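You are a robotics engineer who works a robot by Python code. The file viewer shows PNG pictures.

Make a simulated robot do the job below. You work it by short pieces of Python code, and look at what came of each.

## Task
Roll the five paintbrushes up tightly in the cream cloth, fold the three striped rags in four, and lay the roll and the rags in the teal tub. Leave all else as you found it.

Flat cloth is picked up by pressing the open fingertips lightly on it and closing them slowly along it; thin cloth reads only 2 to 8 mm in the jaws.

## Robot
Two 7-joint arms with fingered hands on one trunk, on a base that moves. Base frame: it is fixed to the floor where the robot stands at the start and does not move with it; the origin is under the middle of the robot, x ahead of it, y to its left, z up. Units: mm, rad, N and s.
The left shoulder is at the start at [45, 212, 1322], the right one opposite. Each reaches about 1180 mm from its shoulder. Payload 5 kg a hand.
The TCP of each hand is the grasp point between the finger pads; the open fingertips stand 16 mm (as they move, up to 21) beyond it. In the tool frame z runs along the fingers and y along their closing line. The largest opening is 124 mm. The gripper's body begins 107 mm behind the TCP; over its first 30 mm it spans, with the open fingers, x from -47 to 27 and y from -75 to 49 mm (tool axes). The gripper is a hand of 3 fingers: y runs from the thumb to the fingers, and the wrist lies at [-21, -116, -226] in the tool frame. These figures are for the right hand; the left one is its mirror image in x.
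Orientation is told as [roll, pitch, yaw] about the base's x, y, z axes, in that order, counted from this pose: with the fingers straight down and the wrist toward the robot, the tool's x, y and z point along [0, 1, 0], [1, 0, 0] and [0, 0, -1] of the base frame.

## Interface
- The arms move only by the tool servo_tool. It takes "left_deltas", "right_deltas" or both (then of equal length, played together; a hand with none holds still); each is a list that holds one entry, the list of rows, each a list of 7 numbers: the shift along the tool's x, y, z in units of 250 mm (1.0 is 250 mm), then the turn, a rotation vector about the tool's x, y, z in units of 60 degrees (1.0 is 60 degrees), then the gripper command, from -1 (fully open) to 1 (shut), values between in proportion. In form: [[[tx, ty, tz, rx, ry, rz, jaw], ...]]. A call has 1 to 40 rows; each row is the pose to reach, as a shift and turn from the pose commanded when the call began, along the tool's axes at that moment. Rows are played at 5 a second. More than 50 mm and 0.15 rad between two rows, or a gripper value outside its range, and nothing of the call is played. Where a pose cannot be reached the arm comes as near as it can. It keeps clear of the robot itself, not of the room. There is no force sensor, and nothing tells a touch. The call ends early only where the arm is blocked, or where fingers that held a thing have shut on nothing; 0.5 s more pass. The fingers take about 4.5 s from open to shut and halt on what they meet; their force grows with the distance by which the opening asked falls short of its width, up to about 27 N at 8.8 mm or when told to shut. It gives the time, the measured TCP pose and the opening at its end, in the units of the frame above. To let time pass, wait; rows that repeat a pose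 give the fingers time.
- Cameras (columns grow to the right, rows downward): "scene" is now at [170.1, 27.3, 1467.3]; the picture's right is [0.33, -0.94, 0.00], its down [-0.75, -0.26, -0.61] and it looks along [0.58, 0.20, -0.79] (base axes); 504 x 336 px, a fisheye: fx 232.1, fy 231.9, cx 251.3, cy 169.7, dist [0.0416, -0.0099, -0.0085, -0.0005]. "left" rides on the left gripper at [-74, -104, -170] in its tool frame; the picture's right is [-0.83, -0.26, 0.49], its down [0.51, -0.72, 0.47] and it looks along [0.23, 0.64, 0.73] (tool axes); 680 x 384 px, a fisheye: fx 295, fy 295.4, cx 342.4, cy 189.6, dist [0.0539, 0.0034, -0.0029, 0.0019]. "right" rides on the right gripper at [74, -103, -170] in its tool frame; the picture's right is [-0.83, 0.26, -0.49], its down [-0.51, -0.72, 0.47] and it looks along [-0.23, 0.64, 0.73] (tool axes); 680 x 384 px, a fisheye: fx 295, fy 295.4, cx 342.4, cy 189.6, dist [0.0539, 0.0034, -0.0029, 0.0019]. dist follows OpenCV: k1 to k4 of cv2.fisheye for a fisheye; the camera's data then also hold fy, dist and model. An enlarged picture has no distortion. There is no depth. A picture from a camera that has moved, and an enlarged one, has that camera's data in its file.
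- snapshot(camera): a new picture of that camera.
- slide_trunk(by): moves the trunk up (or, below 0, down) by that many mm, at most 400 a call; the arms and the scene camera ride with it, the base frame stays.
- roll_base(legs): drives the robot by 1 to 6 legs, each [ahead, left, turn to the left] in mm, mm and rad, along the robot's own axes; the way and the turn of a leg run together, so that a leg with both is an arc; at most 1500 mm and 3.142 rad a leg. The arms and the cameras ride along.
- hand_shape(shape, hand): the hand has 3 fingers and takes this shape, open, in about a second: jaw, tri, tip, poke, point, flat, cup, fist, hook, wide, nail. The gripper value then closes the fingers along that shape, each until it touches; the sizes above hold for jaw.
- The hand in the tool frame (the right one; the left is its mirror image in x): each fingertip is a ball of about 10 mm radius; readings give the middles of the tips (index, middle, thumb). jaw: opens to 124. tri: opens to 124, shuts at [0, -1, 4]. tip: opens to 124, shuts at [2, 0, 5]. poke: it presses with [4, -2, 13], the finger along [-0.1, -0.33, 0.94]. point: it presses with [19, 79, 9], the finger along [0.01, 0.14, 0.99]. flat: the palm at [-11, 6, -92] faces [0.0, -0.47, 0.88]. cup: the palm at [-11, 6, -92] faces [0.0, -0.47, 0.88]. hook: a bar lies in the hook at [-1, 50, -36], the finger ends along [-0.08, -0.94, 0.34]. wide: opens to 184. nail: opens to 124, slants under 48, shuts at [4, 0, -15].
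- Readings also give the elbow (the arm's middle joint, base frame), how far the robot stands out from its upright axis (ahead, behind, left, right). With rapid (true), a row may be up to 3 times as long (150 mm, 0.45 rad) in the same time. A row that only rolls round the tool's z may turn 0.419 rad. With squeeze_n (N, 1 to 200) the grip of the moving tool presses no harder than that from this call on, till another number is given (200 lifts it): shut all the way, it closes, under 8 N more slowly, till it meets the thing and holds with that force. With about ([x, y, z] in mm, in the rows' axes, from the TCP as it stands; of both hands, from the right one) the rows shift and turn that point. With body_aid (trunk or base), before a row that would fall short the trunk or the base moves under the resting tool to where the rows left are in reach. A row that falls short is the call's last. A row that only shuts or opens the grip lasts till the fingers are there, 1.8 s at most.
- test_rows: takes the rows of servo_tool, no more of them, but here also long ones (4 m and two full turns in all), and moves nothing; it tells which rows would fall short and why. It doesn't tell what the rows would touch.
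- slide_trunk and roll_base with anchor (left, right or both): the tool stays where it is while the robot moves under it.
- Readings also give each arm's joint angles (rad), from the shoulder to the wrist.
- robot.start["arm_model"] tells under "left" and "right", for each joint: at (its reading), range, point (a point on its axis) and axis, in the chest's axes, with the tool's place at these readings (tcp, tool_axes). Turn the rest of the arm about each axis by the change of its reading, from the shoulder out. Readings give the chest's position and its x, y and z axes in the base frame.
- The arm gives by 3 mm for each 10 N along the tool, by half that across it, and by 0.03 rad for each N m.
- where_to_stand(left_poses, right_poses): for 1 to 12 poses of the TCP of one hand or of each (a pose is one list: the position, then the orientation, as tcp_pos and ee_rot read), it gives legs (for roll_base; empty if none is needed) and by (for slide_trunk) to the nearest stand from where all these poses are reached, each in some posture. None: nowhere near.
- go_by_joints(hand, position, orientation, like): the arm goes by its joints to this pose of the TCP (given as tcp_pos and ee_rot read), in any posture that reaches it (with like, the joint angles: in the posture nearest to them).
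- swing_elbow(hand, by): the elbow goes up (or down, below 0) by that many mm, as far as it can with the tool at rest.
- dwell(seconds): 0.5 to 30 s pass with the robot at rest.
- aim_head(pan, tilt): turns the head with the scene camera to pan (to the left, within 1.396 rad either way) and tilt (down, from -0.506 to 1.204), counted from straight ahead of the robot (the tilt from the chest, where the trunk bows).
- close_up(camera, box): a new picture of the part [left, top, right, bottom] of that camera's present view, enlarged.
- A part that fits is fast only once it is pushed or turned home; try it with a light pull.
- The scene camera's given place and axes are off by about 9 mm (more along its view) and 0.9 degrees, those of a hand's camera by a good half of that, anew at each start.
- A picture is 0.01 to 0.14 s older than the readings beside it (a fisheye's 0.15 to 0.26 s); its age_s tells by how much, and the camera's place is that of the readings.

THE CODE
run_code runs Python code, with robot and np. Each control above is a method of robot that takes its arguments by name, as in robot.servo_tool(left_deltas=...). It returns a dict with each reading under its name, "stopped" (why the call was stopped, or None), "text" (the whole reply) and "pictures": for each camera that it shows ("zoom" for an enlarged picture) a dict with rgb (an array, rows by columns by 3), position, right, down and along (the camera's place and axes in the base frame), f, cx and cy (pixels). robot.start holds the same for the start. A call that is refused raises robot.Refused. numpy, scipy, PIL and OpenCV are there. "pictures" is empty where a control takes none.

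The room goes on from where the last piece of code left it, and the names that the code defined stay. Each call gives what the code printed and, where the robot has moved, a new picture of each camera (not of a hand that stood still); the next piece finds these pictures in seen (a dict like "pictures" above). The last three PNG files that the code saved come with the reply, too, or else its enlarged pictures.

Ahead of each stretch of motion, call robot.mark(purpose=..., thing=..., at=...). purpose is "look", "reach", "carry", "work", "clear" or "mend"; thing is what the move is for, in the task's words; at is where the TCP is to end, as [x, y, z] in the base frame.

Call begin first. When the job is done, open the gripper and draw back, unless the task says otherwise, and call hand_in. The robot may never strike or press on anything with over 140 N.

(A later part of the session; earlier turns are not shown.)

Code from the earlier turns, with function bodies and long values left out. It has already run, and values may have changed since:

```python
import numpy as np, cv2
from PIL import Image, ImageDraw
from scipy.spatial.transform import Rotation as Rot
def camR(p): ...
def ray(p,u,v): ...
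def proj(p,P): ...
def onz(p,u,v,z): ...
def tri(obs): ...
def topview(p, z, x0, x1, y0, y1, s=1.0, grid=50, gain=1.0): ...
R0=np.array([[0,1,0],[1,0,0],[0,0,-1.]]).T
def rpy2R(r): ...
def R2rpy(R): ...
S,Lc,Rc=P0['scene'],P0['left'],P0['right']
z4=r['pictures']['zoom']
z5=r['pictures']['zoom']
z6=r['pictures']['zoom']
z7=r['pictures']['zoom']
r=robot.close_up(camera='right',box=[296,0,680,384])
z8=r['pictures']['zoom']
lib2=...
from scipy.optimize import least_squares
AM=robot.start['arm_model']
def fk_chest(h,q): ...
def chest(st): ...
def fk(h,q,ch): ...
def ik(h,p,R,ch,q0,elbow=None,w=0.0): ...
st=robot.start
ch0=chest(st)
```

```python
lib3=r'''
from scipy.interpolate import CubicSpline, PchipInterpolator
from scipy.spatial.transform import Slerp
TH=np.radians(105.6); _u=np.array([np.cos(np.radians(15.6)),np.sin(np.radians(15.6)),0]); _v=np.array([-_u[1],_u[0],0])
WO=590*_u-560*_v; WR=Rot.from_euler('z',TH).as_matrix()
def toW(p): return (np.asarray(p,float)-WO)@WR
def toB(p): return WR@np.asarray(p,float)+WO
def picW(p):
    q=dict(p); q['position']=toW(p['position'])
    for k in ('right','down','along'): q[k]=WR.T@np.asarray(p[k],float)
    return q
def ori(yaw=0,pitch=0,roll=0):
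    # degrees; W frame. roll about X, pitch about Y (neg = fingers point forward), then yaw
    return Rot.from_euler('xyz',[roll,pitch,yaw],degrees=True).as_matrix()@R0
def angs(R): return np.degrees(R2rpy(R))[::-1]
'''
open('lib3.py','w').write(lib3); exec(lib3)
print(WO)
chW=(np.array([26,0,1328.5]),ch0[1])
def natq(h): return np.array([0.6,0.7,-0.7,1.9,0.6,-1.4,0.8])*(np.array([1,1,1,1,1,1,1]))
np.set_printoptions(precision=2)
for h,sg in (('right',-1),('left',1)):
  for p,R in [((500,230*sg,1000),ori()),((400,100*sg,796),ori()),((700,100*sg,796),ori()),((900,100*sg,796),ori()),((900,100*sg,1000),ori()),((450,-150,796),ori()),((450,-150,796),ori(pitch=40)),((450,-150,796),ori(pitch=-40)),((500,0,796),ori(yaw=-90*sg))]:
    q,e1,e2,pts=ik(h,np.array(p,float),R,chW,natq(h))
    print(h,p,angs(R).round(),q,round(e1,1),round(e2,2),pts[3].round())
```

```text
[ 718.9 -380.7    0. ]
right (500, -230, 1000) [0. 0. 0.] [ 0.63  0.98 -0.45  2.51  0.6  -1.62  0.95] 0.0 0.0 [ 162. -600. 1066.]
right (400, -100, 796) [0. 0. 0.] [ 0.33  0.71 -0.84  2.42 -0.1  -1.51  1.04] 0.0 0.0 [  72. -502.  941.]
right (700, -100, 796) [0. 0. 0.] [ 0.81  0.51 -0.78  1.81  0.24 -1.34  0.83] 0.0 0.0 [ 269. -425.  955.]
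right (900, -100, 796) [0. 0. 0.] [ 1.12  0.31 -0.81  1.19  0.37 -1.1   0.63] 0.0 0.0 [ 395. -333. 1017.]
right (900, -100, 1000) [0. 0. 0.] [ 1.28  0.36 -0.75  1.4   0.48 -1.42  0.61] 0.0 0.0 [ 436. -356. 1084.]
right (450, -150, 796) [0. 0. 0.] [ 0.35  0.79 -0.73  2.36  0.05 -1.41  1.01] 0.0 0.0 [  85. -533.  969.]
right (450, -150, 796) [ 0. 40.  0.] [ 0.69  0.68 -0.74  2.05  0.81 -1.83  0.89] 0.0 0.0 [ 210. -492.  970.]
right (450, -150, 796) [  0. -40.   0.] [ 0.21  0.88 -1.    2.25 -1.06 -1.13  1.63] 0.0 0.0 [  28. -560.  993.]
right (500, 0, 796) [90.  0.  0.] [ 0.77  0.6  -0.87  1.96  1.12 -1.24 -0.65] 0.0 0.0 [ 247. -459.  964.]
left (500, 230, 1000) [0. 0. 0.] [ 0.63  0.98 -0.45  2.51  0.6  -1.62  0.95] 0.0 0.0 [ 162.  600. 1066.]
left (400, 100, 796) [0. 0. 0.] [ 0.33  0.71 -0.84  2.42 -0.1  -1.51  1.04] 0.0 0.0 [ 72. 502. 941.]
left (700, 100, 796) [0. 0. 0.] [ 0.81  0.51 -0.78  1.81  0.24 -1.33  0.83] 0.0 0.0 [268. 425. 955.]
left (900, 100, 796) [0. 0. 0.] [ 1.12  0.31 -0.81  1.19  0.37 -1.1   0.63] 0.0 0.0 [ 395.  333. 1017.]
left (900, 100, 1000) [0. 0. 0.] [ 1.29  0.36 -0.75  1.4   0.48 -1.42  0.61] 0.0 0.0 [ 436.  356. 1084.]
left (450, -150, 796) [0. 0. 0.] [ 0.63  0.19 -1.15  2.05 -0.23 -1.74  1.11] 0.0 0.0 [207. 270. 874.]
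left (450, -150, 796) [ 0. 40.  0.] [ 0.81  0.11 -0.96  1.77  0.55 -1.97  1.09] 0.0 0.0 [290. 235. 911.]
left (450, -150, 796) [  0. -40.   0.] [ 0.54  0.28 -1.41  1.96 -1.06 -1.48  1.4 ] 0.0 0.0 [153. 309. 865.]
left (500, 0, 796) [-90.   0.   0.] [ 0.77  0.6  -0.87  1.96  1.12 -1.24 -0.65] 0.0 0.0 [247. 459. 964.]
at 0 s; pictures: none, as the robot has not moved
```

```python
lib4=r'''
CMD={}; ST={}; LOG=[]
def upd(r):
    for k,v in r.items():
        if k not in ('pictures','text'): ST[k]=v
    return r
def meas(h):
    return toW(ST[h+'_tcp_pos']), WR.T@rpy2R(ST[h+'_ee_rot'])
def sync(h,w=None):
    p,R=meas(h); ww=CMD[h][2] if (w is None and h in CMD) else (w if w is not None else 124.)
    CMD[h]=[p,R,ww]
def status():
    np.set_printoptions(precision=1,suppress=True)
    for h in ('left','right'):
        p,R=meas(h); c=CMD[h]
        print(h,'W',p,'ypr',angs(R),'w',ST[h+'_grip_width'],'| cmd-meas',c[0]-p,np.degrees(Rot.from_matrix(c[1]@R.T).as_rotvec()),'elbow',toW(ST[h+'_elbow']).round(),'q',[round(x,2) for x in ST[h+'_joint angles']])
    print('t',ST['time'],'stopped',ST.get('stopped'),'trunk',ST['trunk travel left (down, up)'])
def rows_from(h,poses,wmax=124.):
    p0,Rc,_=CMD[h]; rows=[]
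    for p,R,w in poses:
        t=Rc.T@(np.asarray(p,float)-p0)/250; rv=Rot.from_matrix(Rc.T@R).as_rotvec()/np.radians(60)
        rows.append([*map(float,t),*map(float,rv),float(np.clip(1-2*w/wmax,-1,1))])
    return rows
def path(h,wps,n=None,v=40.,wr=0.125,ease=0.3,start=None):
    """smooth path from the commanded pose through wps [(p,R,w)], None keeps; v mm a row at most"""
    cur=list(start or CMD[h]); K=[cur]
    for wp in wps:
        wp=list(wp)+[None]*(3-len(wp))
        K.append([np.asarray(wp[0],float) if wp[0] is not None else K[-1][0], wp[1] if wp[1] is not None else K[-1][1], wp[2] if wp[2] is not None else K[-1][2]])
    d=[max(np.linalg.norm(b[0]-a[0])/v,Rot.from_matrix(b[1]@a[1].T).magnitude()/wr,1e-3) for a,b in zip(K[:-1],K[1:])]
    s=np.concatenate([[0],np.cumsum(d)])
    fp=PchipInterpolator(s,np.array([k[0] for k in K])); fr=Slerp(s,Rot.from_matrix([k[1] for k in K])); 
    N=n or max(2,int(np.ceil(s[-1]/(1-ease*0.75)+0.5)))
    while True:
        t=np.arange(1,N+1)/N
        tt=np.linspace(0,1,401); vel=np.minimum(1,0.15+np.minimum(tt,1-tt)/max(ease,1e-6)*0.85*1.6); c=np.concatenate([[0],np.cumsum((vel[1:]+vel[:-1])/2)]); c/=c[-1]
        ss=np.clip(np.interp(t,tt,c)*s[-1],0,s[-1])
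        P=fp(ss); Rs=fr(ss).as_matrix(); W=np.interp(ss,s,[k[2] for k in K])
        PP=np.vstack([K[0][0],P]); RR=[K[0][1],*Rs]
        if np.linalg.norm(np.diff(PP,axis=0),axis=1).max()<48.5 and max(Rot.from_matrix(b@a.T).magnitude() for a,b in zip(RR[:-1],RR[1:]))<0.146: break
        N+=1
    return [[P[i],Rs[i],W[i]] for i in range(N)]
def hold(last,n,w=None):
    return [[last[0],last[1],last[2] if w is None else w] for _ in range(n)]
def play(left=None,right=None,test=False,**kw):
    L={h:list(x) for h,x in (('left',left),('right',right)) if x}
    N=max(len(x) for x in L.values())
    for h in L: L[h]=L[h]+hold(L[h][-1],N-len(L[h]))
    if test:
        for i in range(0,N,40):
            r=robot.test_rows(**{h+'_deltas':[rows_from(h,x[i:i+40])] for h,x in L.items()}); print('TEST',r['text'][:600])
        return r
    for i in range(0,N,40):
        r=robot.servo_tool(**{h+'_deltas':[rows_from(h,x[i:i+40])] for h,x in L.items()},**kw); upd(r); LOG.append(r['text'])
        if r['stopped']:
            print('STOPPED',r['stopped'],r['text'][:700])
            for h in L: sync(h,L[h][min(i+39,N-1)][2])
            return r
        for h,x in L.items(): CMD[h]=list(x[min(i+39,N-1)])
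    return r
def mark(purpose,thing,at): robot.mark(purpose=purpose,thing=thing,at=[float(x) for x in toB(at)])
def zoomW(cam,P,half):
    """enlargement about the W point P, half = half width in px of the plain picture"""
    p=picW(robot.snapshot(camera=cam)['pictures'][cam]); u,v=proj(p,P); H,W=p['rgb'].shape[:2]
    u=float(np.clip(u,half,W-half)); v=float(np.clip(v,half,H-half))
    return picW(robot.close_up(camera=cam,box=[int(u-half),int(v-half),int(u+half),int(v+half)])['pictures']['zoom'])
def save(p,name,gain=1.0,scale=1):
    im=Image.fromarray(np.clip(p['rgb']*float(gain),0,255).astype(np.uint8))
    if scale!=1: im=im.resize((int(im.width*scale),int(im.height*scale)),Image.LANCZOS)
    im.save(name); return im
'''
open('lib4.py','w').write(lib4); exec(lib4)
upd(robot.start); sync('left'); sync('right')
tgt=toW([620,-230,1020])
pr=path('right',[(tgt,WR.T@R0)])
print(len(pr))
robot.mark(purpose='reach',thing='paintbrushes',at=[float(x) for x in toB([620,-230,1020])])
r=play(right=pr); status()
th=TH-ST['robot x, y, heading'][2]
V=np.array([[np.sin(th),-(1-np.cos(th))],[1-np.cos(th),np.sin(th)]])/th
al=np.linalg.solve(V,WO[:2]-np.array(ST['robot x, y, heading'][:2])); print(al,th)
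r=upd(robot.roll_base(legs=[[float(al[0]),float(al[1]),float(th)]])); print(r['text'])
sync('left'); sync('right'); status()
```

```text
10
left W [ 855.9   63.8 1084.4] ypr [-105.5   -0.1    0.1] w 123.6 | cmd-meas [-0.1  0.   0.2] [0. 0. 0.] elbow [ 481.  104. 1411.] q [2.1, -0.41, 1.78, 2.51, -1.02, -1.67, -2.12]
right W [ 171.8   55.1 1019.6] ypr [-105.7    0.1    0.2] w 123.8 | cmd-meas [-0.  -0.4  0.4] [-0.   0.3  0.1] elbow [ -80.  507. 1120.] q [1.02, 0.97, -0.74, 2.24, 0.71, -1.51, 0.95]
t 2.5 stopped None trunk [-508.0, 55.0]
[ 148.8 -928.6] 1.8440676901060118
time: 10.9
left_tcp_pos: [200.5, -78.5, 1084.5]
left_ee_rot: [0.002, -0.002, 1.796]
left_grip_width: 123.6
left_shape: jaw
left_fingertips: [[-8.4, 70.7, 4.3], [15.6, 70.8, 5.1], [-0.2, -71.7, 1.7]]
left_joint angles: [2.1, -0.407, 1.784, 2.51, -1.025, -1.672, -2.117]
left_elbow: [549.1, 64.1, 1411.1]
right_tcp_pos: [798.2, 254.8, 1019.6]
right_ee_rot: [0.002, 0.004, 1.792]
right_grip_width: 123.8
right_shape: jaw
right_fingertips: [[8.7, 71.0, 3.8], [-17.5, 71.9, 5.8], [0.1, -72.2, 1.7]]
right_joint angles: [1.023, 0.972, -0.737, 2.236, 0.712, -1.517, 0.946]
right_elbow: [1234.1, -24.0, 1119.8]
trunk travel left (down, up): [-509.0, 55.0]
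robot x, y, heading: [710.9, -401.5, 1.793]
stands out: [720.0, 260.0, 500.0, 690.0]
chest position: [705.2, -375.6, 1329.3]
chest axes: [[-0.2104, 0.9265, -0.3119], [-0.9752, -0.2214, 0.0003], [-0.0688, 0.3042, 0.9501]]
head pan, tilt: [0.337, 0.913]
cut short: leg 1
left W [ 430.5  418.  1084.5] ypr [-2.7 -0.1  0.1] w 123.6 | cmd-meas [0. 0. 0.] [0. 0. 0.] elbow [ 474.   44. 1411.] q [2.1, -0.41, 1.78, 2.51, -1.02, -1.67, -2.12]
right W [ 590.8 -247.3 1019.6] ypr [-2.9  0.2  0.1] w 123.8 | cmd-meas [0. 0. 0.] [0. 0. 0.] elbow [ 205. -592. 1120.] q [1.02, 0.97, -0.74, 2.24, 0.71, -1.52, 0.95]
t 10.9 stopped None trunk [-509.0, 55.0]
at 11 s; pictures: scene, right, left
```

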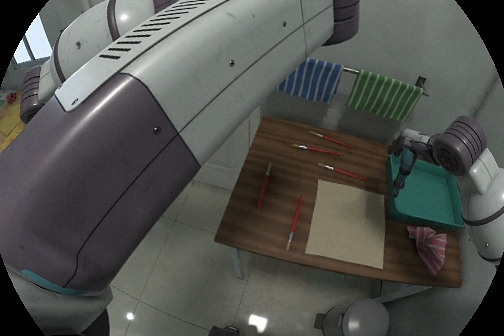

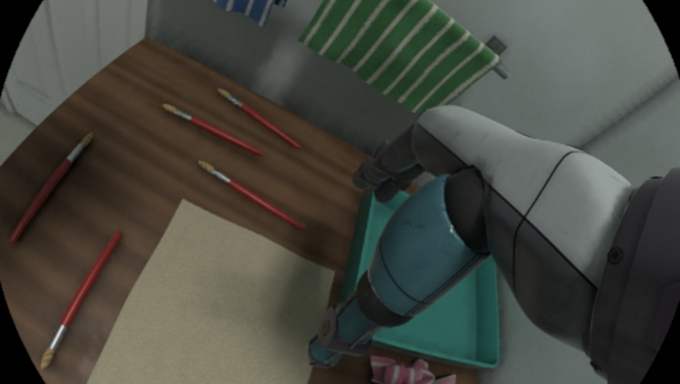

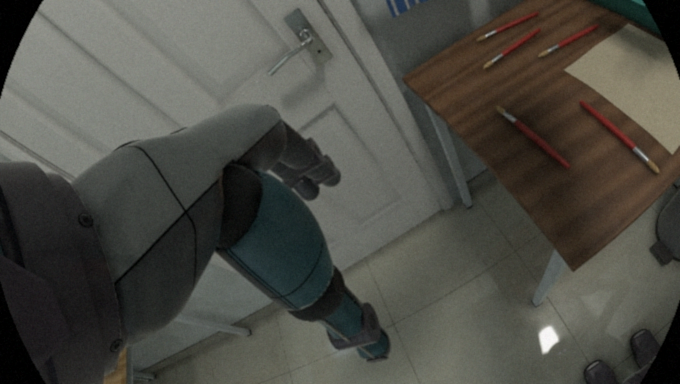

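```python
S1,L1,R1=[picW(seen[k]) for k in ('scene','left','right')]
zs=picW(robot.close_up(camera='scene',box=[200,30,500,330])['pictures']['zoom'])
zw=picW(robot.close_up(camera='scene',box=[168,0,504,336])['pictures']['zoom'])
topview(zs,778,300,1050,-800,300,s=0.9,grid=50,gain=1.3).save('top0.png')
save(zw,'zw.png',1.2,2)
topview(zw,0,-400,1200,-1100,700,s=0.5,grid=100,gain=1.3).save('top1.png')
```

```text
at 11 s; pictures: top0.png, zw.png, top1.png
```

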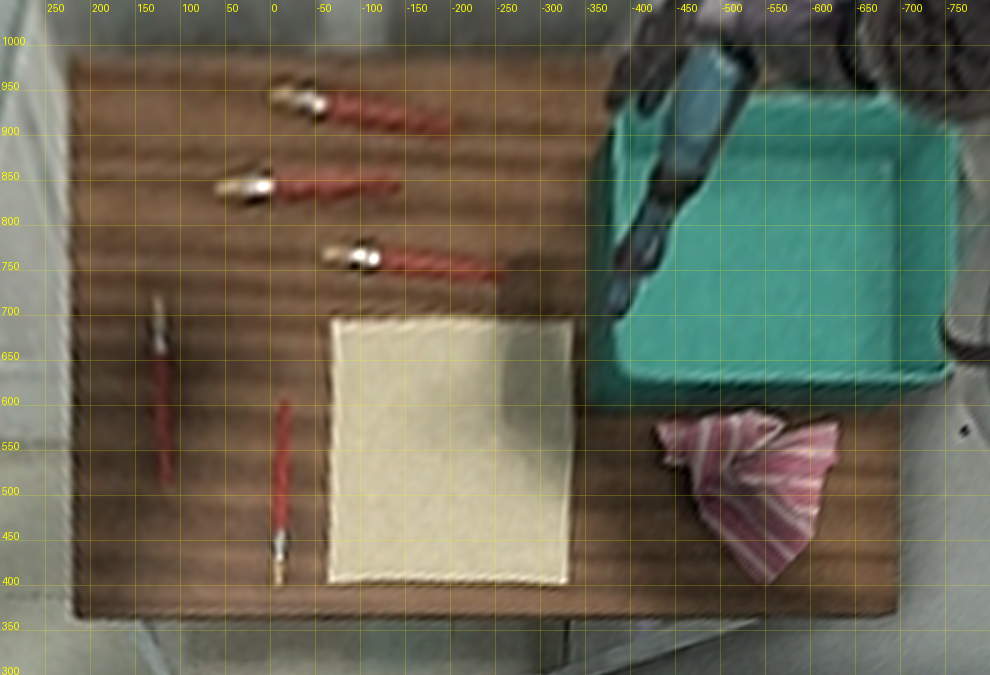

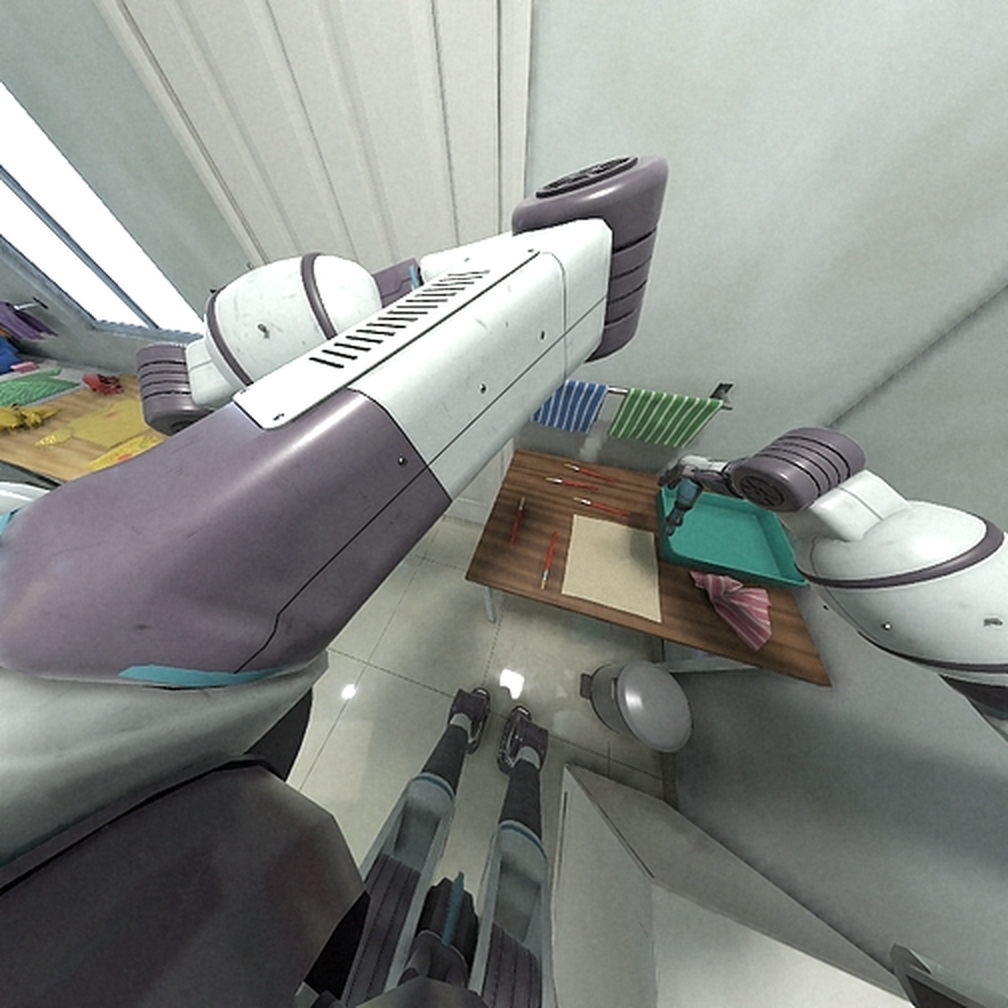

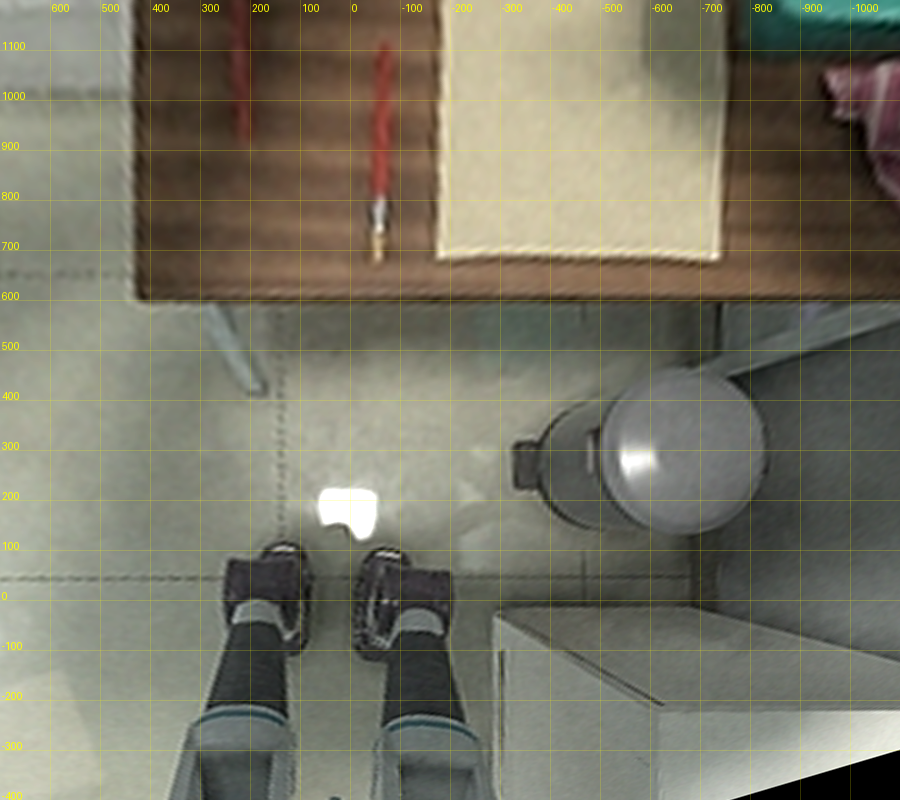

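```python
lib5=r'''
def chestW():
    c,C=chest(ST); return toW(c),WR.T@C
def jac(h,q,ch):
    p,R,pts=fk(h,q,ch); J=np.zeros((6,7))
    for i in range(7):
        qq=np.array(q,float); qq[i]+=1e-5; p2,R2,_=fk(h,qq,ch)
        J[:3,i]=(p2-p)/1e-5; J[3:,i]=300*Rot.from_matrix(R2@R.T).as_rotvec()/1e-5
    return p,R,pts,J
def simik(h,poses,q0=None,ch=None):
    ch=ch or chestW(); q=np.array(q0 if q0 is not None else ST[h+'_joint angles'],float); rg=np.array(AM[h]['range']); out=[]
    for p,R,*_ in poses:
        for it in range(6):
            pp,RR,pts,J=jac(h,q,ch); e=np.concatenate([p-pp,300*Rot.from_matrix(R@RR.T).as_rotvec()])
            if np.linalg.norm(e)<0.3: break
            dq=np.linalg.pinv(J)@e; bad=(q+dq<rg[:,0])|(q+dq>rg[:,1])
            if bad.any():
                J=J.copy(); J[:,bad]=0; dq=np.linalg.pinv(J,rcond=1e-3)@e
            dq*=min(1,0.3/np.abs(dq).max()); q=np.clip(q+dq,rg[:,0],rg[:,1])
        pp,RR,pts=fk(h,q,ch); out.append((q.copy(),pts,np.linalg.norm(pp-p),Rot.from_matrix(R@RR.T).magnitude()))
    return out
'''
open('lib5.py','w').write(lib5); exec(lib5)
np.set_printoptions(precision=2)
chS=(toW(ch0[0]),WR.T@ch0[1])
o=simik('right',pr,robot.start['right_joint angles'],chS); print(o[-1][0],ST['right_joint angles'])
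ch=chestW()
for p in [(590,-247,1020),(440,-280,796),(700,-280,796),(760,-150,796),(480,-540,800),(750,-520,830)]:
    print(p)
    for ez in (900,950,1000,1050):
        def f(q):
            pp,RR,pts=fk('right',q,ch); return np.concatenate([pp-p,300*Rot.from_matrix(RR@R0.T).as_rotvec(),[0.3*(pts[3][2]-ez)]])
        rg=np.array(AM['right']['range']); s=least_squares(f,natq('right'),bounds=(rg[:,0],rg[:,1])); print('   ',s.x,fk('right',s.x,ch)[2][3].round(),round(s.cost,1))
```

```text
[ 1.03  0.97 -0.74  2.24  0.71 -1.52  0.95] [1.023, 0.972, -0.737, 2.236, 0.712, -1.517, 0.946]
(590, -247, 1020)
    [ 0.67  0.25 -0.04  2.24  0.28 -1.91  0.17] [ 204. -329.  900.] 0.0
    [ 0.7   0.53 -0.21  2.24  0.48 -1.8   0.45] [ 195. -444.  950.] 0.0
    [ 0.76  0.7  -0.35  2.24  0.58 -1.7   0.62] [ 194. -508. 1000.] 0.0
    [ 0.85  0.83 -0.49  2.24  0.66 -1.61  0.75] [ 196. -552. 1050.] 0.0
(440, -280, 796)
    [ 0.01  0.44 -0.01  2.3   0.28 -1.3   0.26] [ -90. -400.  900.] 0.0
    [ 0.03  0.67 -0.15  2.3   0.29 -1.23  0.51] [ -71. -489.  950.] 0.0
    [ 0.08  0.85 -0.29  2.3   0.29 -1.17  0.71] [ -41. -550. 1000.] 0.0
    [ 0.18  1.   -0.45  2.3   0.27 -1.12  0.9 ] [  -7. -594. 1050.] 0.0
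(700, -280, 796)
    [ 0.59  0.37 -0.19  1.74  0.3  -1.29  0.2 ] [ 164. -373.  900.] 0.0
    [ 0.67  0.58 -0.43  1.74  0.41 -1.2   0.44] [ 176. -457.  950.] 0.0
    [ 0.78  0.72 -0.65  1.74  0.48 -1.13  0.61] [ 193. -509. 1000.] 0.0
    [ 0.91  0.82 -0.88  1.74  0.53 -1.05  0.76] [ 214. -543. 1050.] 0.0
(760, -150, 796)
    [ 0.72  0.16 -0.3   1.59  0.11 -1.3   0.26] [ 231. -275.  900.] 0.0
    [ 0.85  0.4  -0.62  1.59  0.29 -1.24  0.56] [ 260. -380.  950.] 0.0
    [ 0.98  0.53 -0.87  1.59  0.39 -1.18  0.75] [ 286. -432. 1000.] 0.0
    [ 1.12  0.61 -1.1   1.59  0.47 -1.12  0.91] [ 312. -463. 1050.] 0.0
(480, -540, 800)
    [ 0.14  0.45  0.47  1.93  0.7  -1.31 -0.29] [ -37. -421.  900.] 0.0
    [ 0.04  0.63  0.37  1.93  0.77 -1.16 -0.12] [ -67. -491.  950.] 0.0
    [-0.02  0.79  0.29  1.93  0.82 -1.04  0.02] [ -78. -542. 1000.] 0.0
    [-0.08  0.93  0.22  1.93  0.85 -0.92  0.15] [ -78. -584. 1050.] 0.0
(750, -520, 830)
    [ 0.81  0.23  0.4   1.4   0.3  -1.36 -0.48] [ 259. -334.  931.] 45.7
    [ 0.75  0.45  0.12  1.39  0.52 -1.26 -0.25] [ 220. -424.  950.] 0.0
    [ 0.76  0.68 -0.18  1.39  0.73 -1.11 -0.03] [ 196. -507. 1000.] 0.0
    [ 0.83  0.84 -0.44  1.39  0.85 -0.99  0.11] [ 191. -555. 1050.] 0.0
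at 11 s; pictures: none, as the robot has not moved
```

```python
lib6=r'''
def snap(cam): return picW(robot.snapshot(camera=cam)['pictures'][cam])
def zoom_on(cam,pts,p=None,margin=1.08,minhalf=None):
    """enlargement that covers the W points"""
    p=p or snap(cam); uv=proj(p,np.asarray(pts,float)); H,W=p['rgb'].shape[:2]
    lo=np.clip(uv.min(0),[0,0],[W,H]); hi=np.clip(uv.max(0),[0,0],[W,H]); c=(lo+hi)/2
    half=max((hi-lo).max()/2*margin,minhalf or 25); half=min(half,H/2)
    u=float(np.clip(c[0],half,W-half)); v=float(np.clip(c[1],half,H-half))
    return picW(robot.close_up(camera=cam,box=[int(round(u-half)),int(round(v-half)),int(round(u+half)),int(round(v+half))])['pictures']['zoom'])
def tiles(cam,z,x0,x1,y0,y1,nx=2,ny=2):
    p=snap(cam); T=[p]
    xs=np.linspace(x0,x1,nx+1); ys=np.linspace(y0,y1,ny+1)
    for i in range(nx):
        for j in range(ny):
            T.append(zoom_on(cam,[(x,y,z) for x in xs[i:i+2] for y in ys[j:j+2]],p))
    return T
def mosaic(T,z,x0,x1,y0,y1,s=1.0):
    H=int((x1-x0)*s); W=int((y1-y0)*s)
    X=x1-(np.arange(H)+.5)/s; Y=y1-(np.arange(W)+.5)/s
    XX,YY=np.meshgrid(X,Y,indexing='ij'); PP=np.stack([XX,YY,np.full_like(XX,z)],-1)
    out=np.zeros((H,W,3),np.uint8); best=np.full((H,W),-1.)
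    for p in T:
        uv=proj(p,PP).astype(np.float32); h,w=p['rgb'].shape[:2]
        ok=(uv[...,0]>1)&(uv[...,0]<w-2)&(uv[...,1]>1)&(uv[...,1]<h-2)
        sc=np.where(ok,1e-3 if p.get('model')=='fisheye' else p['f'],-2)
        im=cv2.remap(np.ascontiguousarray(p['rgb']),uv[...,0],uv[...,1],cv2.INTER_CUBIC)
        m=sc>best; out[m]=im[m]; best=np.maximum(best,sc)
    return out
def gridim(a,x0,x1,y0,y1,s,grid=50,gain=1.0,pts=()):
    im=Image.fromarray(np.clip(a*float(gain),0,255).astype(np.uint8)); d=ImageDraw.Draw(im,'RGBA'); W,H=im.size
    for x in np.arange(np.ceil(x0/grid)*grid,x1,grid):
        r=(x1-x)*s; d.line([(0,r),(W,r)],fill=(0,255,255,45)); d.text((2,r-10),str(int(x)),fill=(255,255,0,255))
    for y in np.arange(np.ceil(y0/grid)*grid,y1,grid):
        c=(y1-y)*s; d.line([(c,0),(c,H)],fill=(0,255,255,45)); d.text((c+2,2),str(int(y)),fill=(255,255,0,255))
    for P in pts:
        c=(y1-P[1])*s; r=(x1-P[0])*s; d.ellipse([c-3,r-3,c+3,r+3],outline=(0,255,0,255))
    return im
def top(cam,name,z,x0,x1,y0,y1,s=1.5,nx=2,ny=2,grid=50,gain=1.2,pts=()):
    T=tiles(cam,z,x0,x1,y0,y1,nx,ny); gridim(mosaic(T,z,x0,x1,y0,y1,s),x0,x1,y0,y1,s,grid,gain,pts).save(name); return T
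'''
open('lib6.py','w').write(lib6); exec(lib6)
B=(350,1000,-380,240)
TT={c:top(c,f'top_{c}.png',778,*B,s=1.4,nx=3,ny=3) for c in ('scene','left','right')}
```

```text
at 11 s; pictures: top_scene.png, top_left.png, top_right.png
```

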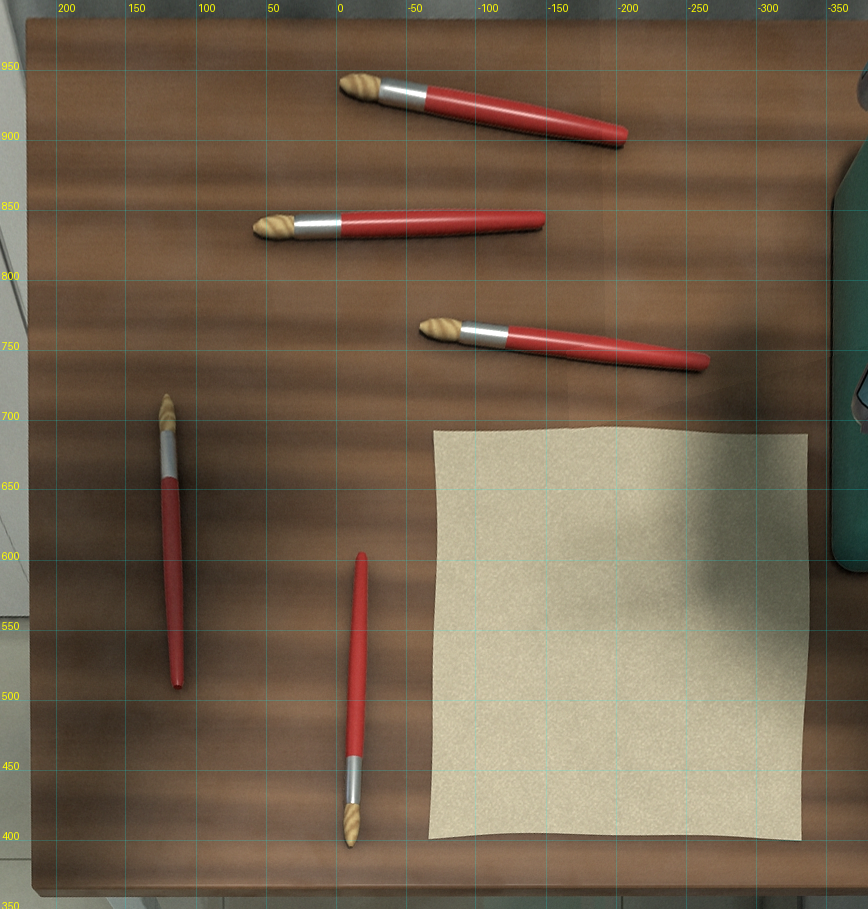

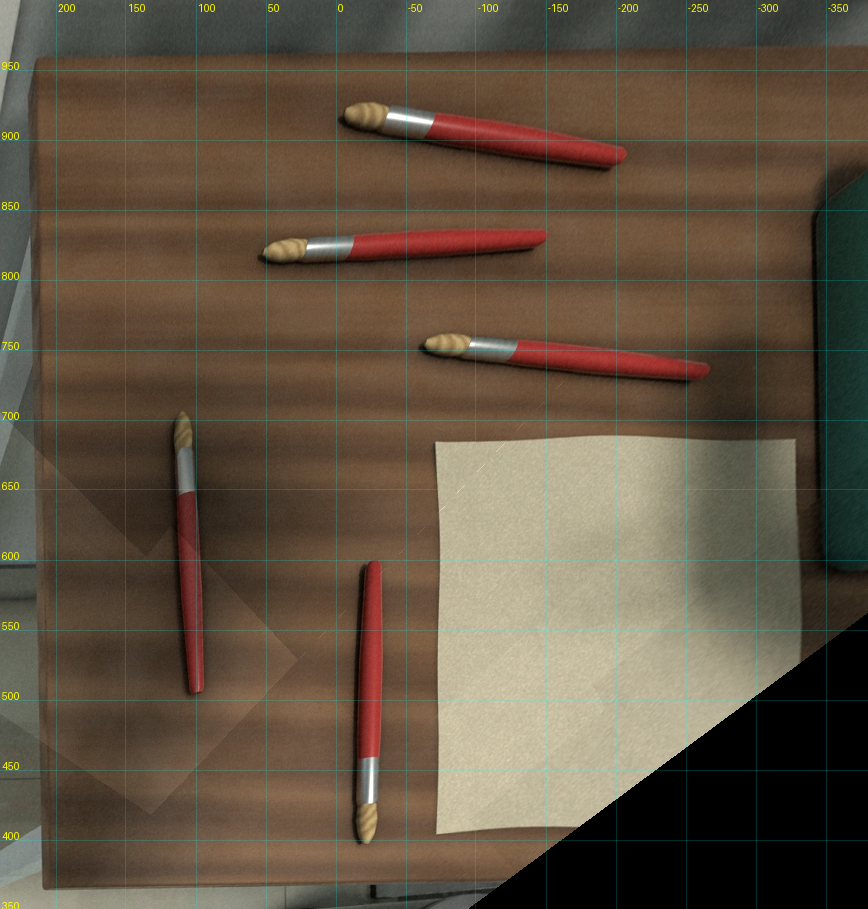

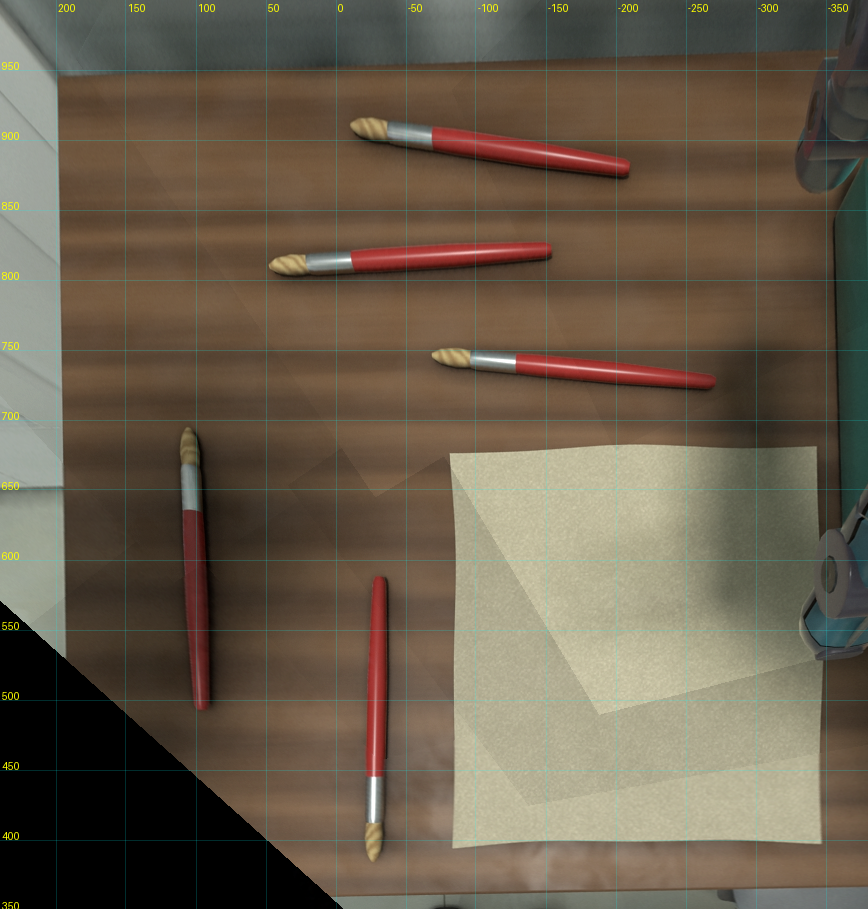

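```python
import shutil,os,importlib.util
print([shutil.which(x) for x in ('gcc','cc','clang','g++')],[bool(importlib.util.find_spec(x)) for x in ('numba','matplotlib')],os.cpu_count())
ch=chestW()
pA=np.array([592,108,930.]); RA=ori(yaw=-88)
def natural(h,p,R,ez,q0=None):
    def f(q):
        pp,RR,pts=fk(h,q,chestW()); return np.concatenate([pp-p,300*Rot.from_matrix(RR@R.T).as_rotvec(),[0.3*(pts[3][2]-ez)]])
    rg=np.array(AM[h]['range']); s=least_squares(f,natq(h) if q0 is None else q0,bounds=(rg[:,0],rg[:,1])); return s.x,fk(h,s.x,chestW())[2][3],s.cost
np.set_printoptions(precision=2)
for ez in (1000,1040,1080,1120):
    q,e,c=natural('left',pA,RA,ez); print(q,e,c)
    CM=[pA,RA,124]
    ps=path('left',[((592,108,790),RA),((592,108,860),RA),((480,-200,850),ori()),((480,-200,790),ori())],start=CM)
    o=simik('left',ps,q); print('   ->',o[-1][0],o[-1][1][3],max(x[2] for x in o))
```

```text
[None, None, None, None] [False, False] 2
[ 0.86  0.63 -0.53  1.9   1.32 -1.51 -0.73] [ 282.01  479.46 1000.  ] 2.4997513119748373e-25
   -> [ 0.49 -0.05 -0.91  1.88 -0.42 -1.62  0.86] [137.72 167.85 857.08] 0.11042721449466825
[ 0.95  0.73 -0.68  1.9   1.4  -1.38 -0.7 ] [ 293.62  513.13 1040.  ] 7.291989150252419e-27
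   -> [ 0.59  0.03 -1.01  1.88 -0.32 -1.67  0.99] [183.79 197.9  866.78] 0.1099397020221305
[ 1.05  0.81 -0.84  1.9   1.47 -1.27 -0.68] [ 305.25  537.81 1080.  ] 2.352839156952795e-24
   -> [ 0.69  0.08 -1.11  1.88 -0.22 -1.7   1.11] [228.06 221.71 882.71] 0.10826388011266896
[ 1.17  0.87 -1.01  1.9   1.54 -1.16 -0.67] [ 316.92  555.51 1120.  ] 5.537738569706828e-26
   -> [ 0.8   0.13 -1.21  1.88 -0.12 -1.73  1.24] [271.67 240.39 904.61] 0.10558234564098841
at 11 s; pictures: none, as the robot has not moved
```

```python
def tobase(p,R): return [float(x) for x in toB(p)],[float(x) for x in R2rpy(WR@R)]
mark('mend','right elbow clear of the wall',CMD['right'][0])
r=upd(robot.swing_elbow(hand='right',by=-150)); print(r['stopped'],r['text'][-150:])
q,e,c=natural('left',pA,RA,1100)
mark('reach','paintbrush',pA)
pb,ob=tobase(pA,RA)
r=upd(robot.go_by_joints(hand='left',position=pb,orientation=ob,like=[float(x) for x in q])); print(r['stopped'],r['text'][-150:])
r=upd(robot.aim_head(pan=-0.2,tilt=0.68)); print(r['stopped'],r['text'][-150:])
sync('left'); sync('right'); status()
```

```text
None n: [705.1, -375.9, 1329.1]
chest axes: [[-0.2103, 0.9264, -0.3123], [-0.9752, -0.2213, 0.0002], [-0.069, 0.3046, 0.95]]
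head pan, tilt: [0.337, 0.913]
None 705.0, -376.1, 1329.7]
chest axes: [[-0.2103, 0.9269, -0.3108], [-0.9752, -0.2213, -0.0001], [-0.0689, 0.3031, 0.9505]]
head pan, tilt: [0.337, 0.913]
None : [705.1, -376.0, 1329.7]
chest axes: [[-0.2104, 0.9269, -0.3109], [-0.9752, -0.2213, 0.0], [-0.0688, 0.3032, 0.9504]]
head pan, tilt: [-0.197, 0.681]
left W [592.2 108.  929.5] ypr [-87.9  -0.   -0.2] w 123.8 | cmd-meas [0. 0. 0.] [0. 0. 0.] elbow [ 310.  545. 1095.] q [1.09, 0.83, -0.9, 1.89, 1.49, -1.23, -0.68]
right W [ 590.6 -246.9 1019.8] ypr [-2.8  0.1  0.1] w 123.8 | cmd-meas [0. 0. 0.] [0. 0. 0.] elbow [ 196. -479.  976.] q [0.74, 0.62, -0.29, 2.24, 0.51, -1.76, 0.59]
t 23.0 stopped None trunk [-509.0, 55.0]
at 23 s; pictures: scene, left
```

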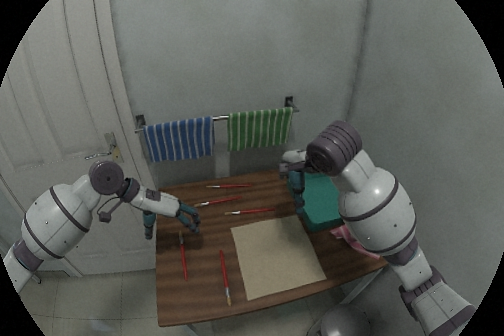

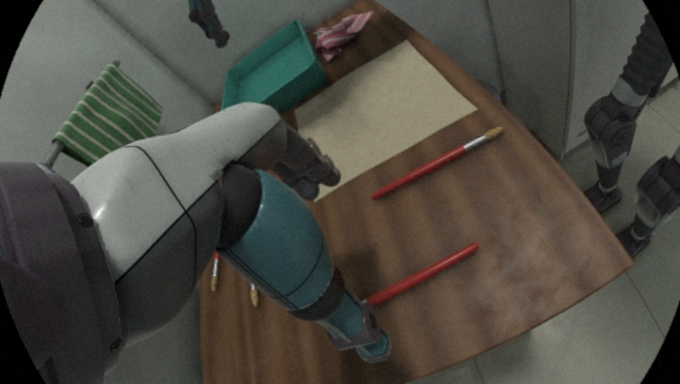

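```python
B2=(350,1000,-700,240)
TT2={c:top(c,f'top_{c}.png',778,*B2,s=1.2,nx=3,ny=4) for c in ('scene','left')}
STs={'a':None}
zr=zoom_on('scene',[(900,230,950),(900,-430,1150),(900,-430,950),(900,230,1150)]); save(zr,'rail.png',1.3,2)
```

```text
at 23 s; pictures: top_scene.png, top_left.png, rail.png
```

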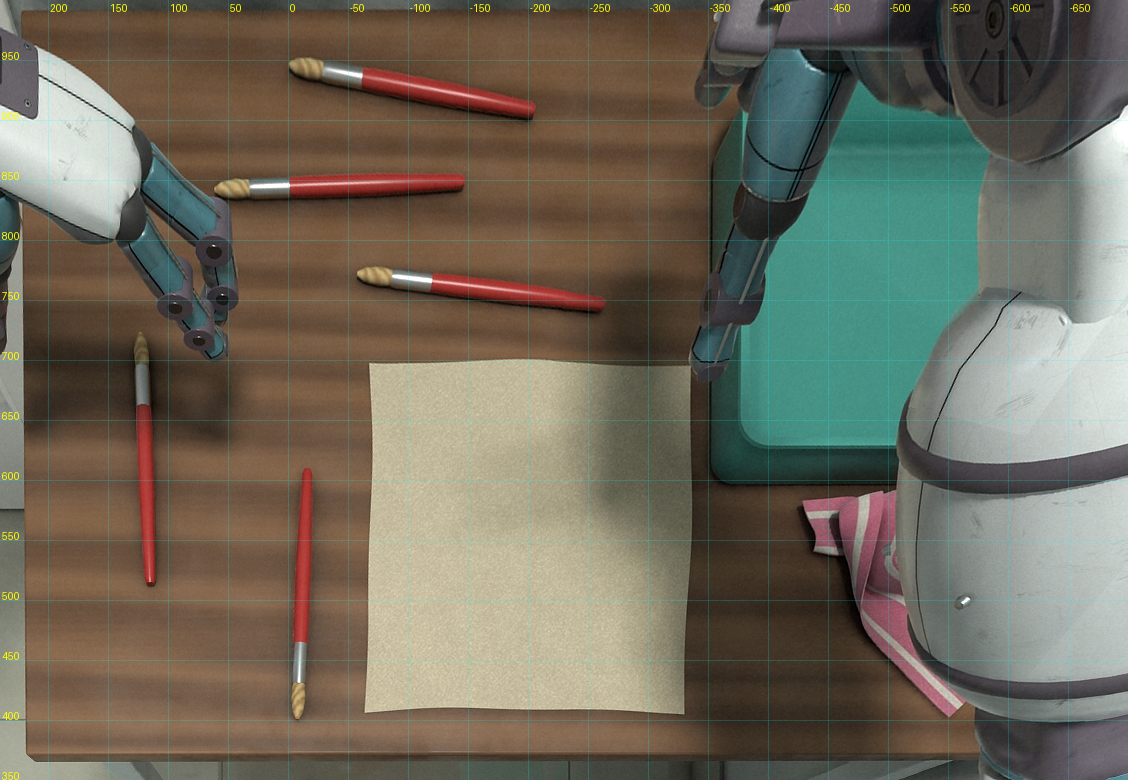

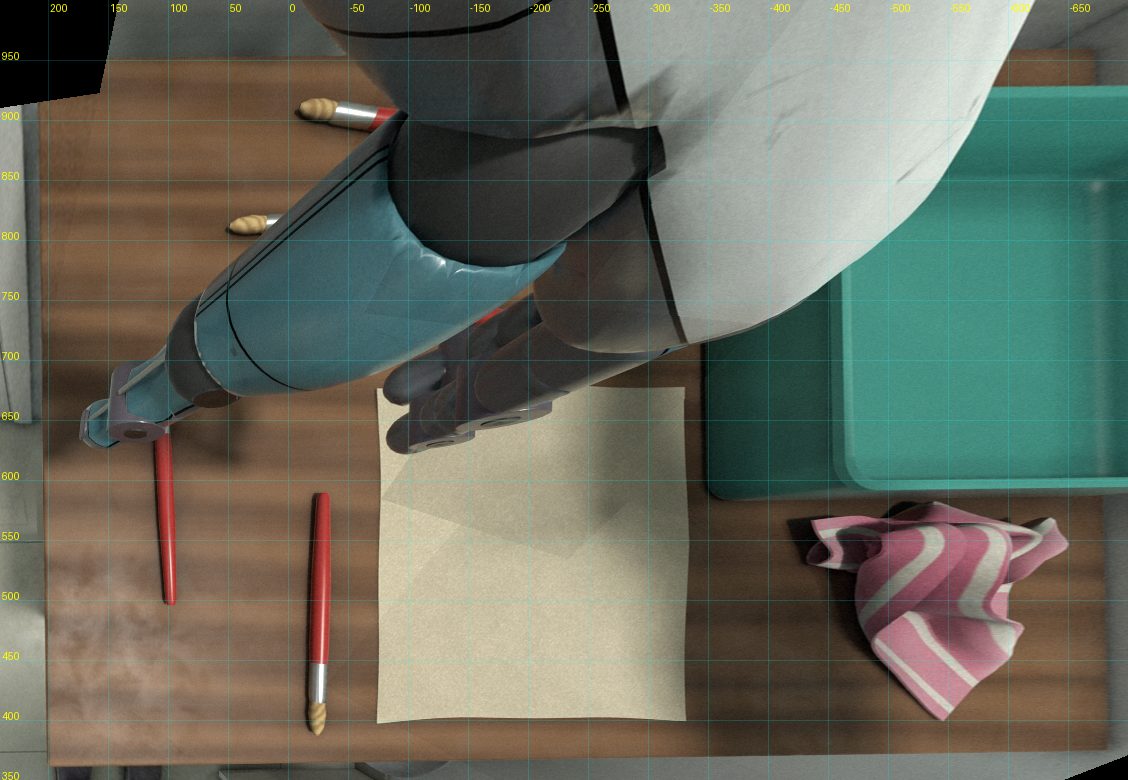

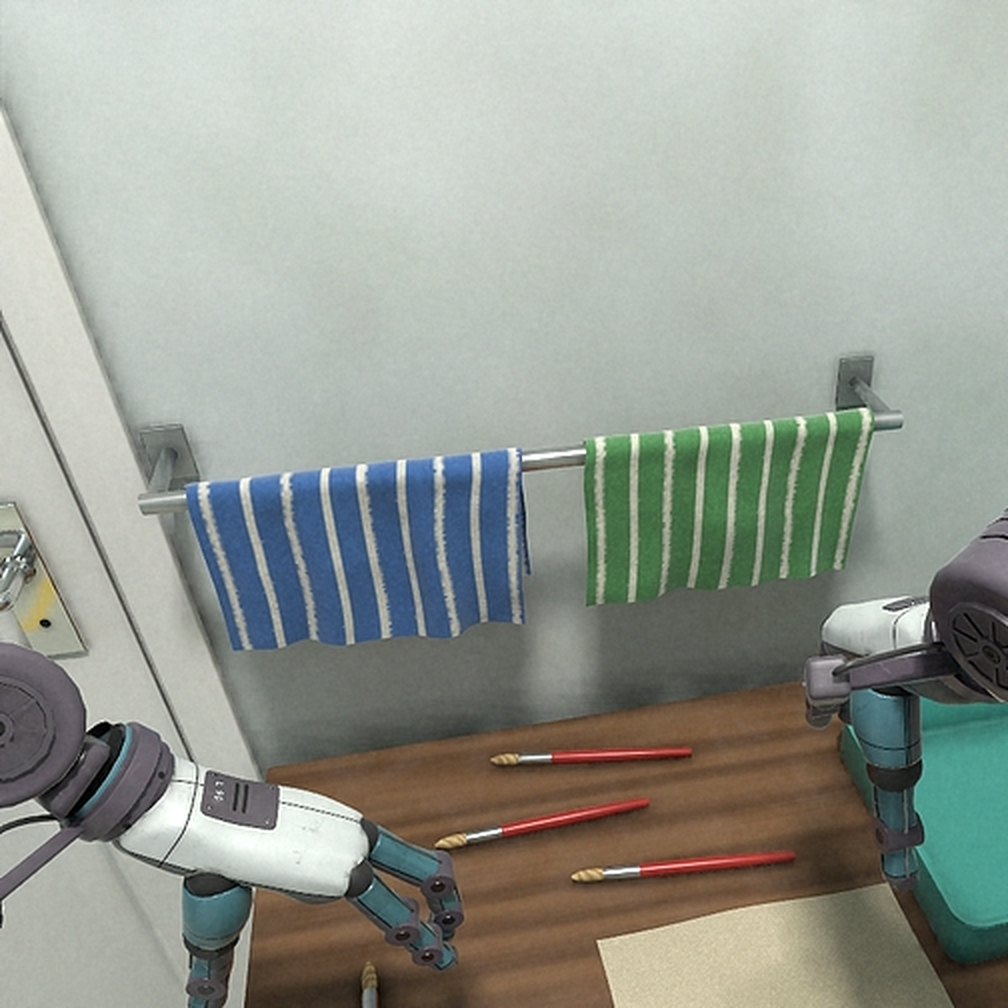

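```python
views=dict(S1=(TT['scene'][0],'scene',1.4),L1=(TT['left'][0],'left',1.4),R1=(TT['right'][0],'right',1.4),S2=(TT2['scene'][0],'scene',1.2),L2=(TT2['left'][0],'left',1.2))
O=dict(
FL=dict(S1=(433.5,430.5),L1=(435.5,442),R1=(450,453),S2=(369,363.5),L2=(377,388)),
FR=dict(S1=(808,434),L1=(796,439),R1=(817,446.5),S2=(691,366),L2=(685,387)),
NL=dict(S1=(428.5,838),L1=(436.5,833.5),R1=(452.5,848),S2=(365,712),L2=(377,723)),
NR=dict(S1=(801.5,840.5),R1=(821.5,843.5),S2=(684.5,714),L2=(685.5,720.5)),
tBL=dict(S1=(26,19),L1=(38,58),R1=(58,76),S2=(22,10),L2=(39,60)),
tFL=dict(S1=(32,885.5),L1=(44,887),S2=(27,754),L2=(49,766)),
Ah=dict(S1=(167,394),L1=(183,412),R1=(188.5,428),S2=(140.5,333)),
Bh=dict(S1=(350.5,847),L1=(366,843),R1=(373.5,861),S2=(297.5,719),L2=(318,735.5)),
Ch=dict(S1=(419.5,327),L1=(425,343),R1=(432,355),S2=(357,274)),
Dh=dict(S1=(253,227),L1=(263,252),R1=(269,265),S2=(215,189),L2=(230,226)),
Eh=dict(S1=(340,84),L1=(344,113),R1=(351,127),S2=(290,66),L2=(301,108)),
At=dict(S1=(178,688),L1=(196,692),R1=(202,709),S2=(151,585),L2=(171,603)),
Bt=dict(S1=(362,553),L1=(375,563),R1=(380,577),S2=(307,469),L2=(323,494)),
Ct=dict(S1=(709,363),L1=(708,371),R1=(714,382),S2=(604,305)),
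Dt=dict(S1=(544,219),L1=(545,237),R1=(551,250),S2=(464,182)),
Et=dict(S1=(627,137),L1=(625,156),R1=(629,169),S2=(535,111)),
)
OBS=[]  # (name, cam, picture pose, direction in camera axes, view id)
for n,d in O.items():
    for v,(c,r_) in d.items():
        p,cam,s=views[v]; P=np.array([1000-r_/s,240-c/s,778.]); dd=camR(p).T@(P-p['position']); OBS.append((n,cam,p['position'],camR(p),dd/np.linalg.norm(dd),v))
def ba(OBS,hts,extra=None,verbose=True):
    names=sorted({o[0] for o in OBS}); vs=sorted({o[5] for o in OBS}); cams=['scene','left','right']
    def unpack(x):
        return {c:x[6*i:6*i+6] for i,c in enumerate(cams)},x[18],{v:x[19+6*i:25+6*i] for i,v in enumerate(vs)},{n:x[19+6*len(vs)+3*i:22+6*len(vs)+3*i] for i,n in enumerate(names)}
    def res(x):
        E,zt,VE,PT=unpack(x); out=[]
        for n,cam,pos,R,d,v in OBS:
            e=E[cam]+VE[v]; pos2=pos+R@e[:3]; R2=R@Rot.from_rotvec(e[3:]/1000).as_matrix(); q=R2.T@(PT[n]-pos2); L=np.linalg.norm(q)
            out.append((q/L-d)*L/0.8)
        for c in cams:
            k=1 if c=='scene' else 0.55; out.append(E[c][:3]/(np.array([4.5,4.5,7])*k)); out.append(E[c][3:]/(9*k))
        for v in vs: out.append(VE[v][:3]/1.6); out.append(VE[v][3:]/2.5)
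        for n in names:
            if n in hts: out.append([(PT[n][2]-zt-hts[n])/0.7])
        if extra: out.append(extra(E,zt,PT))
        return np.concatenate(out)
    x0=np.zeros(19+6*len(vs)+3*len(names)); x0[18]=778
    for i,n in enumerate(names):
        o=[o for o in OBS if o[0]==n]; A=sum(np.eye(3)-np.outer(k[3]@k[4],k[3]@k[4]) for k in o); b=sum((np.eye(3)-np.outer(k[3]@k[4],k[3]@k[4]))@k[2] for k in o)
        x0[19+6*len(vs)+3*i:22+6*len(vs)+3*i]=np.linalg.solve(A+1e-9*np.eye(3),b)
    s=least_squares(res,x0,loss='soft_l1',f_scale=2); cov=np.linalg.inv(s.jac.T@s.jac); sd=np.sqrt(np.diag(cov))
    E,zt,VE,PT=unpack(s.x)
    if verbose:
        print('cost',s.cost,'zt',zt,'+-',sd[18]); 
        for c in cams: print(c,E[c])
        for v in vs: print(v,VE[v])
        for n in names: print(n,PT[n])
    return E,zt,VE,PT
hts={n:(1.5 if n in('FL','FR','NL','NR') else 0 if n[0]=='t' else 6) for n in O}
np.set_printoptions(precision=1)
E,zt,VE,PT=ba(OBS,hts)
for b in 'ABCDE': print(b,np.linalg.norm(PT[b+'h']-PT[b+'t']))
def tipsW(h):
    p,R=meas(h); return np.array([p+R@np.array(t) for t in ST[h+'_fingertips']])
ims=[]
for h in ('left','right'):
    z=zoom_on(h,tipsW(h),margin=1.35); im=Image.fromarray(np.clip(z['rgb']*1.5,0,255).astype(np.uint8)); d=ImageDraw.Draw(im)
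    for t in tipsW(h):
        u,v=proj(z,t); rr=10*z['f']/((t-z['position'])@z['along']); d.ellipse([u-rr,v-rr,u+rr,v+rr],outline=(0,255,0))
    im.save(f'tips_{h}.png')
z=zoom_on('scene',tipsW('left'),margin=1.5); im=Image.fromarray(np.clip(z['rgb']*1.5,0,255).astype(np.uint8)); d=ImageDraw.Draw(im)
for t in tipsW('left'):
    u,v=proj(z,t); rr=10*z['f']/((t-z['position'])@z['along']); d.ellipse([u-rr,v-rr,u+rr,v+rr],outline=(0,255,0))
im.save('tips_scene.png')
```

```text
cost 37.714280436314844 zt 776.7498911523792 +- 4.1798920538663165
scene [  8.9  -0.1  11.4 -15.8  -3.3  -9.6]
left [-1.3  2.4 -6.2  2.  -0.2  1.7]
right [-2.7 -1.1 -1.2  2.6  0.2 11.9]
L1 [ 0.4  0.6 -1.1 -0.4  0.8  0.9]
L2 [-0.9  0.4  0.2  0.9 -0.8 -0.5]
R1 [-1.1 -0.4 -0.2  0.6  0.   2.1]
S1 [ 0.4  0.4  0.5 -0.   0.2  1.1]
S2 [ 0.4 -0.4 -0.  -0.9 -0.4 -1.9]
Ah [698.2 110.7 783.2]
At [498.1 101.7 782.6]
Bh [389.5 -19.2 783.1]
Bt [590.4 -25.1 783.3]
Ch [747.6 -63.3 782.7]
Ct [ 725.5 -263.5  783. ]
Dh [813.4  52.2 782.8]
Dt [ 821.9 -148.6  782.8]
Eh [912.   -6.9 782.7]
Et [ 878.7 -204.9  783. ]
FL [680.1 -74.3 778.1]
FR [ 681.5 -336.6  777.8]
NL [397.4 -74.  778.2]
NR [ 398.6 -336.5  778.1]
tBL [960.2 210.6 776.4]
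tFL [361.2 204.5 776.2]
A 200.35159030691062
B 201.01909094513198
C 201.46405206751962
D 200.95594976485117
E 200.86545928377137
at 23 s; pictures: tips_left.png, tips_right.png, tips_scene.png
```

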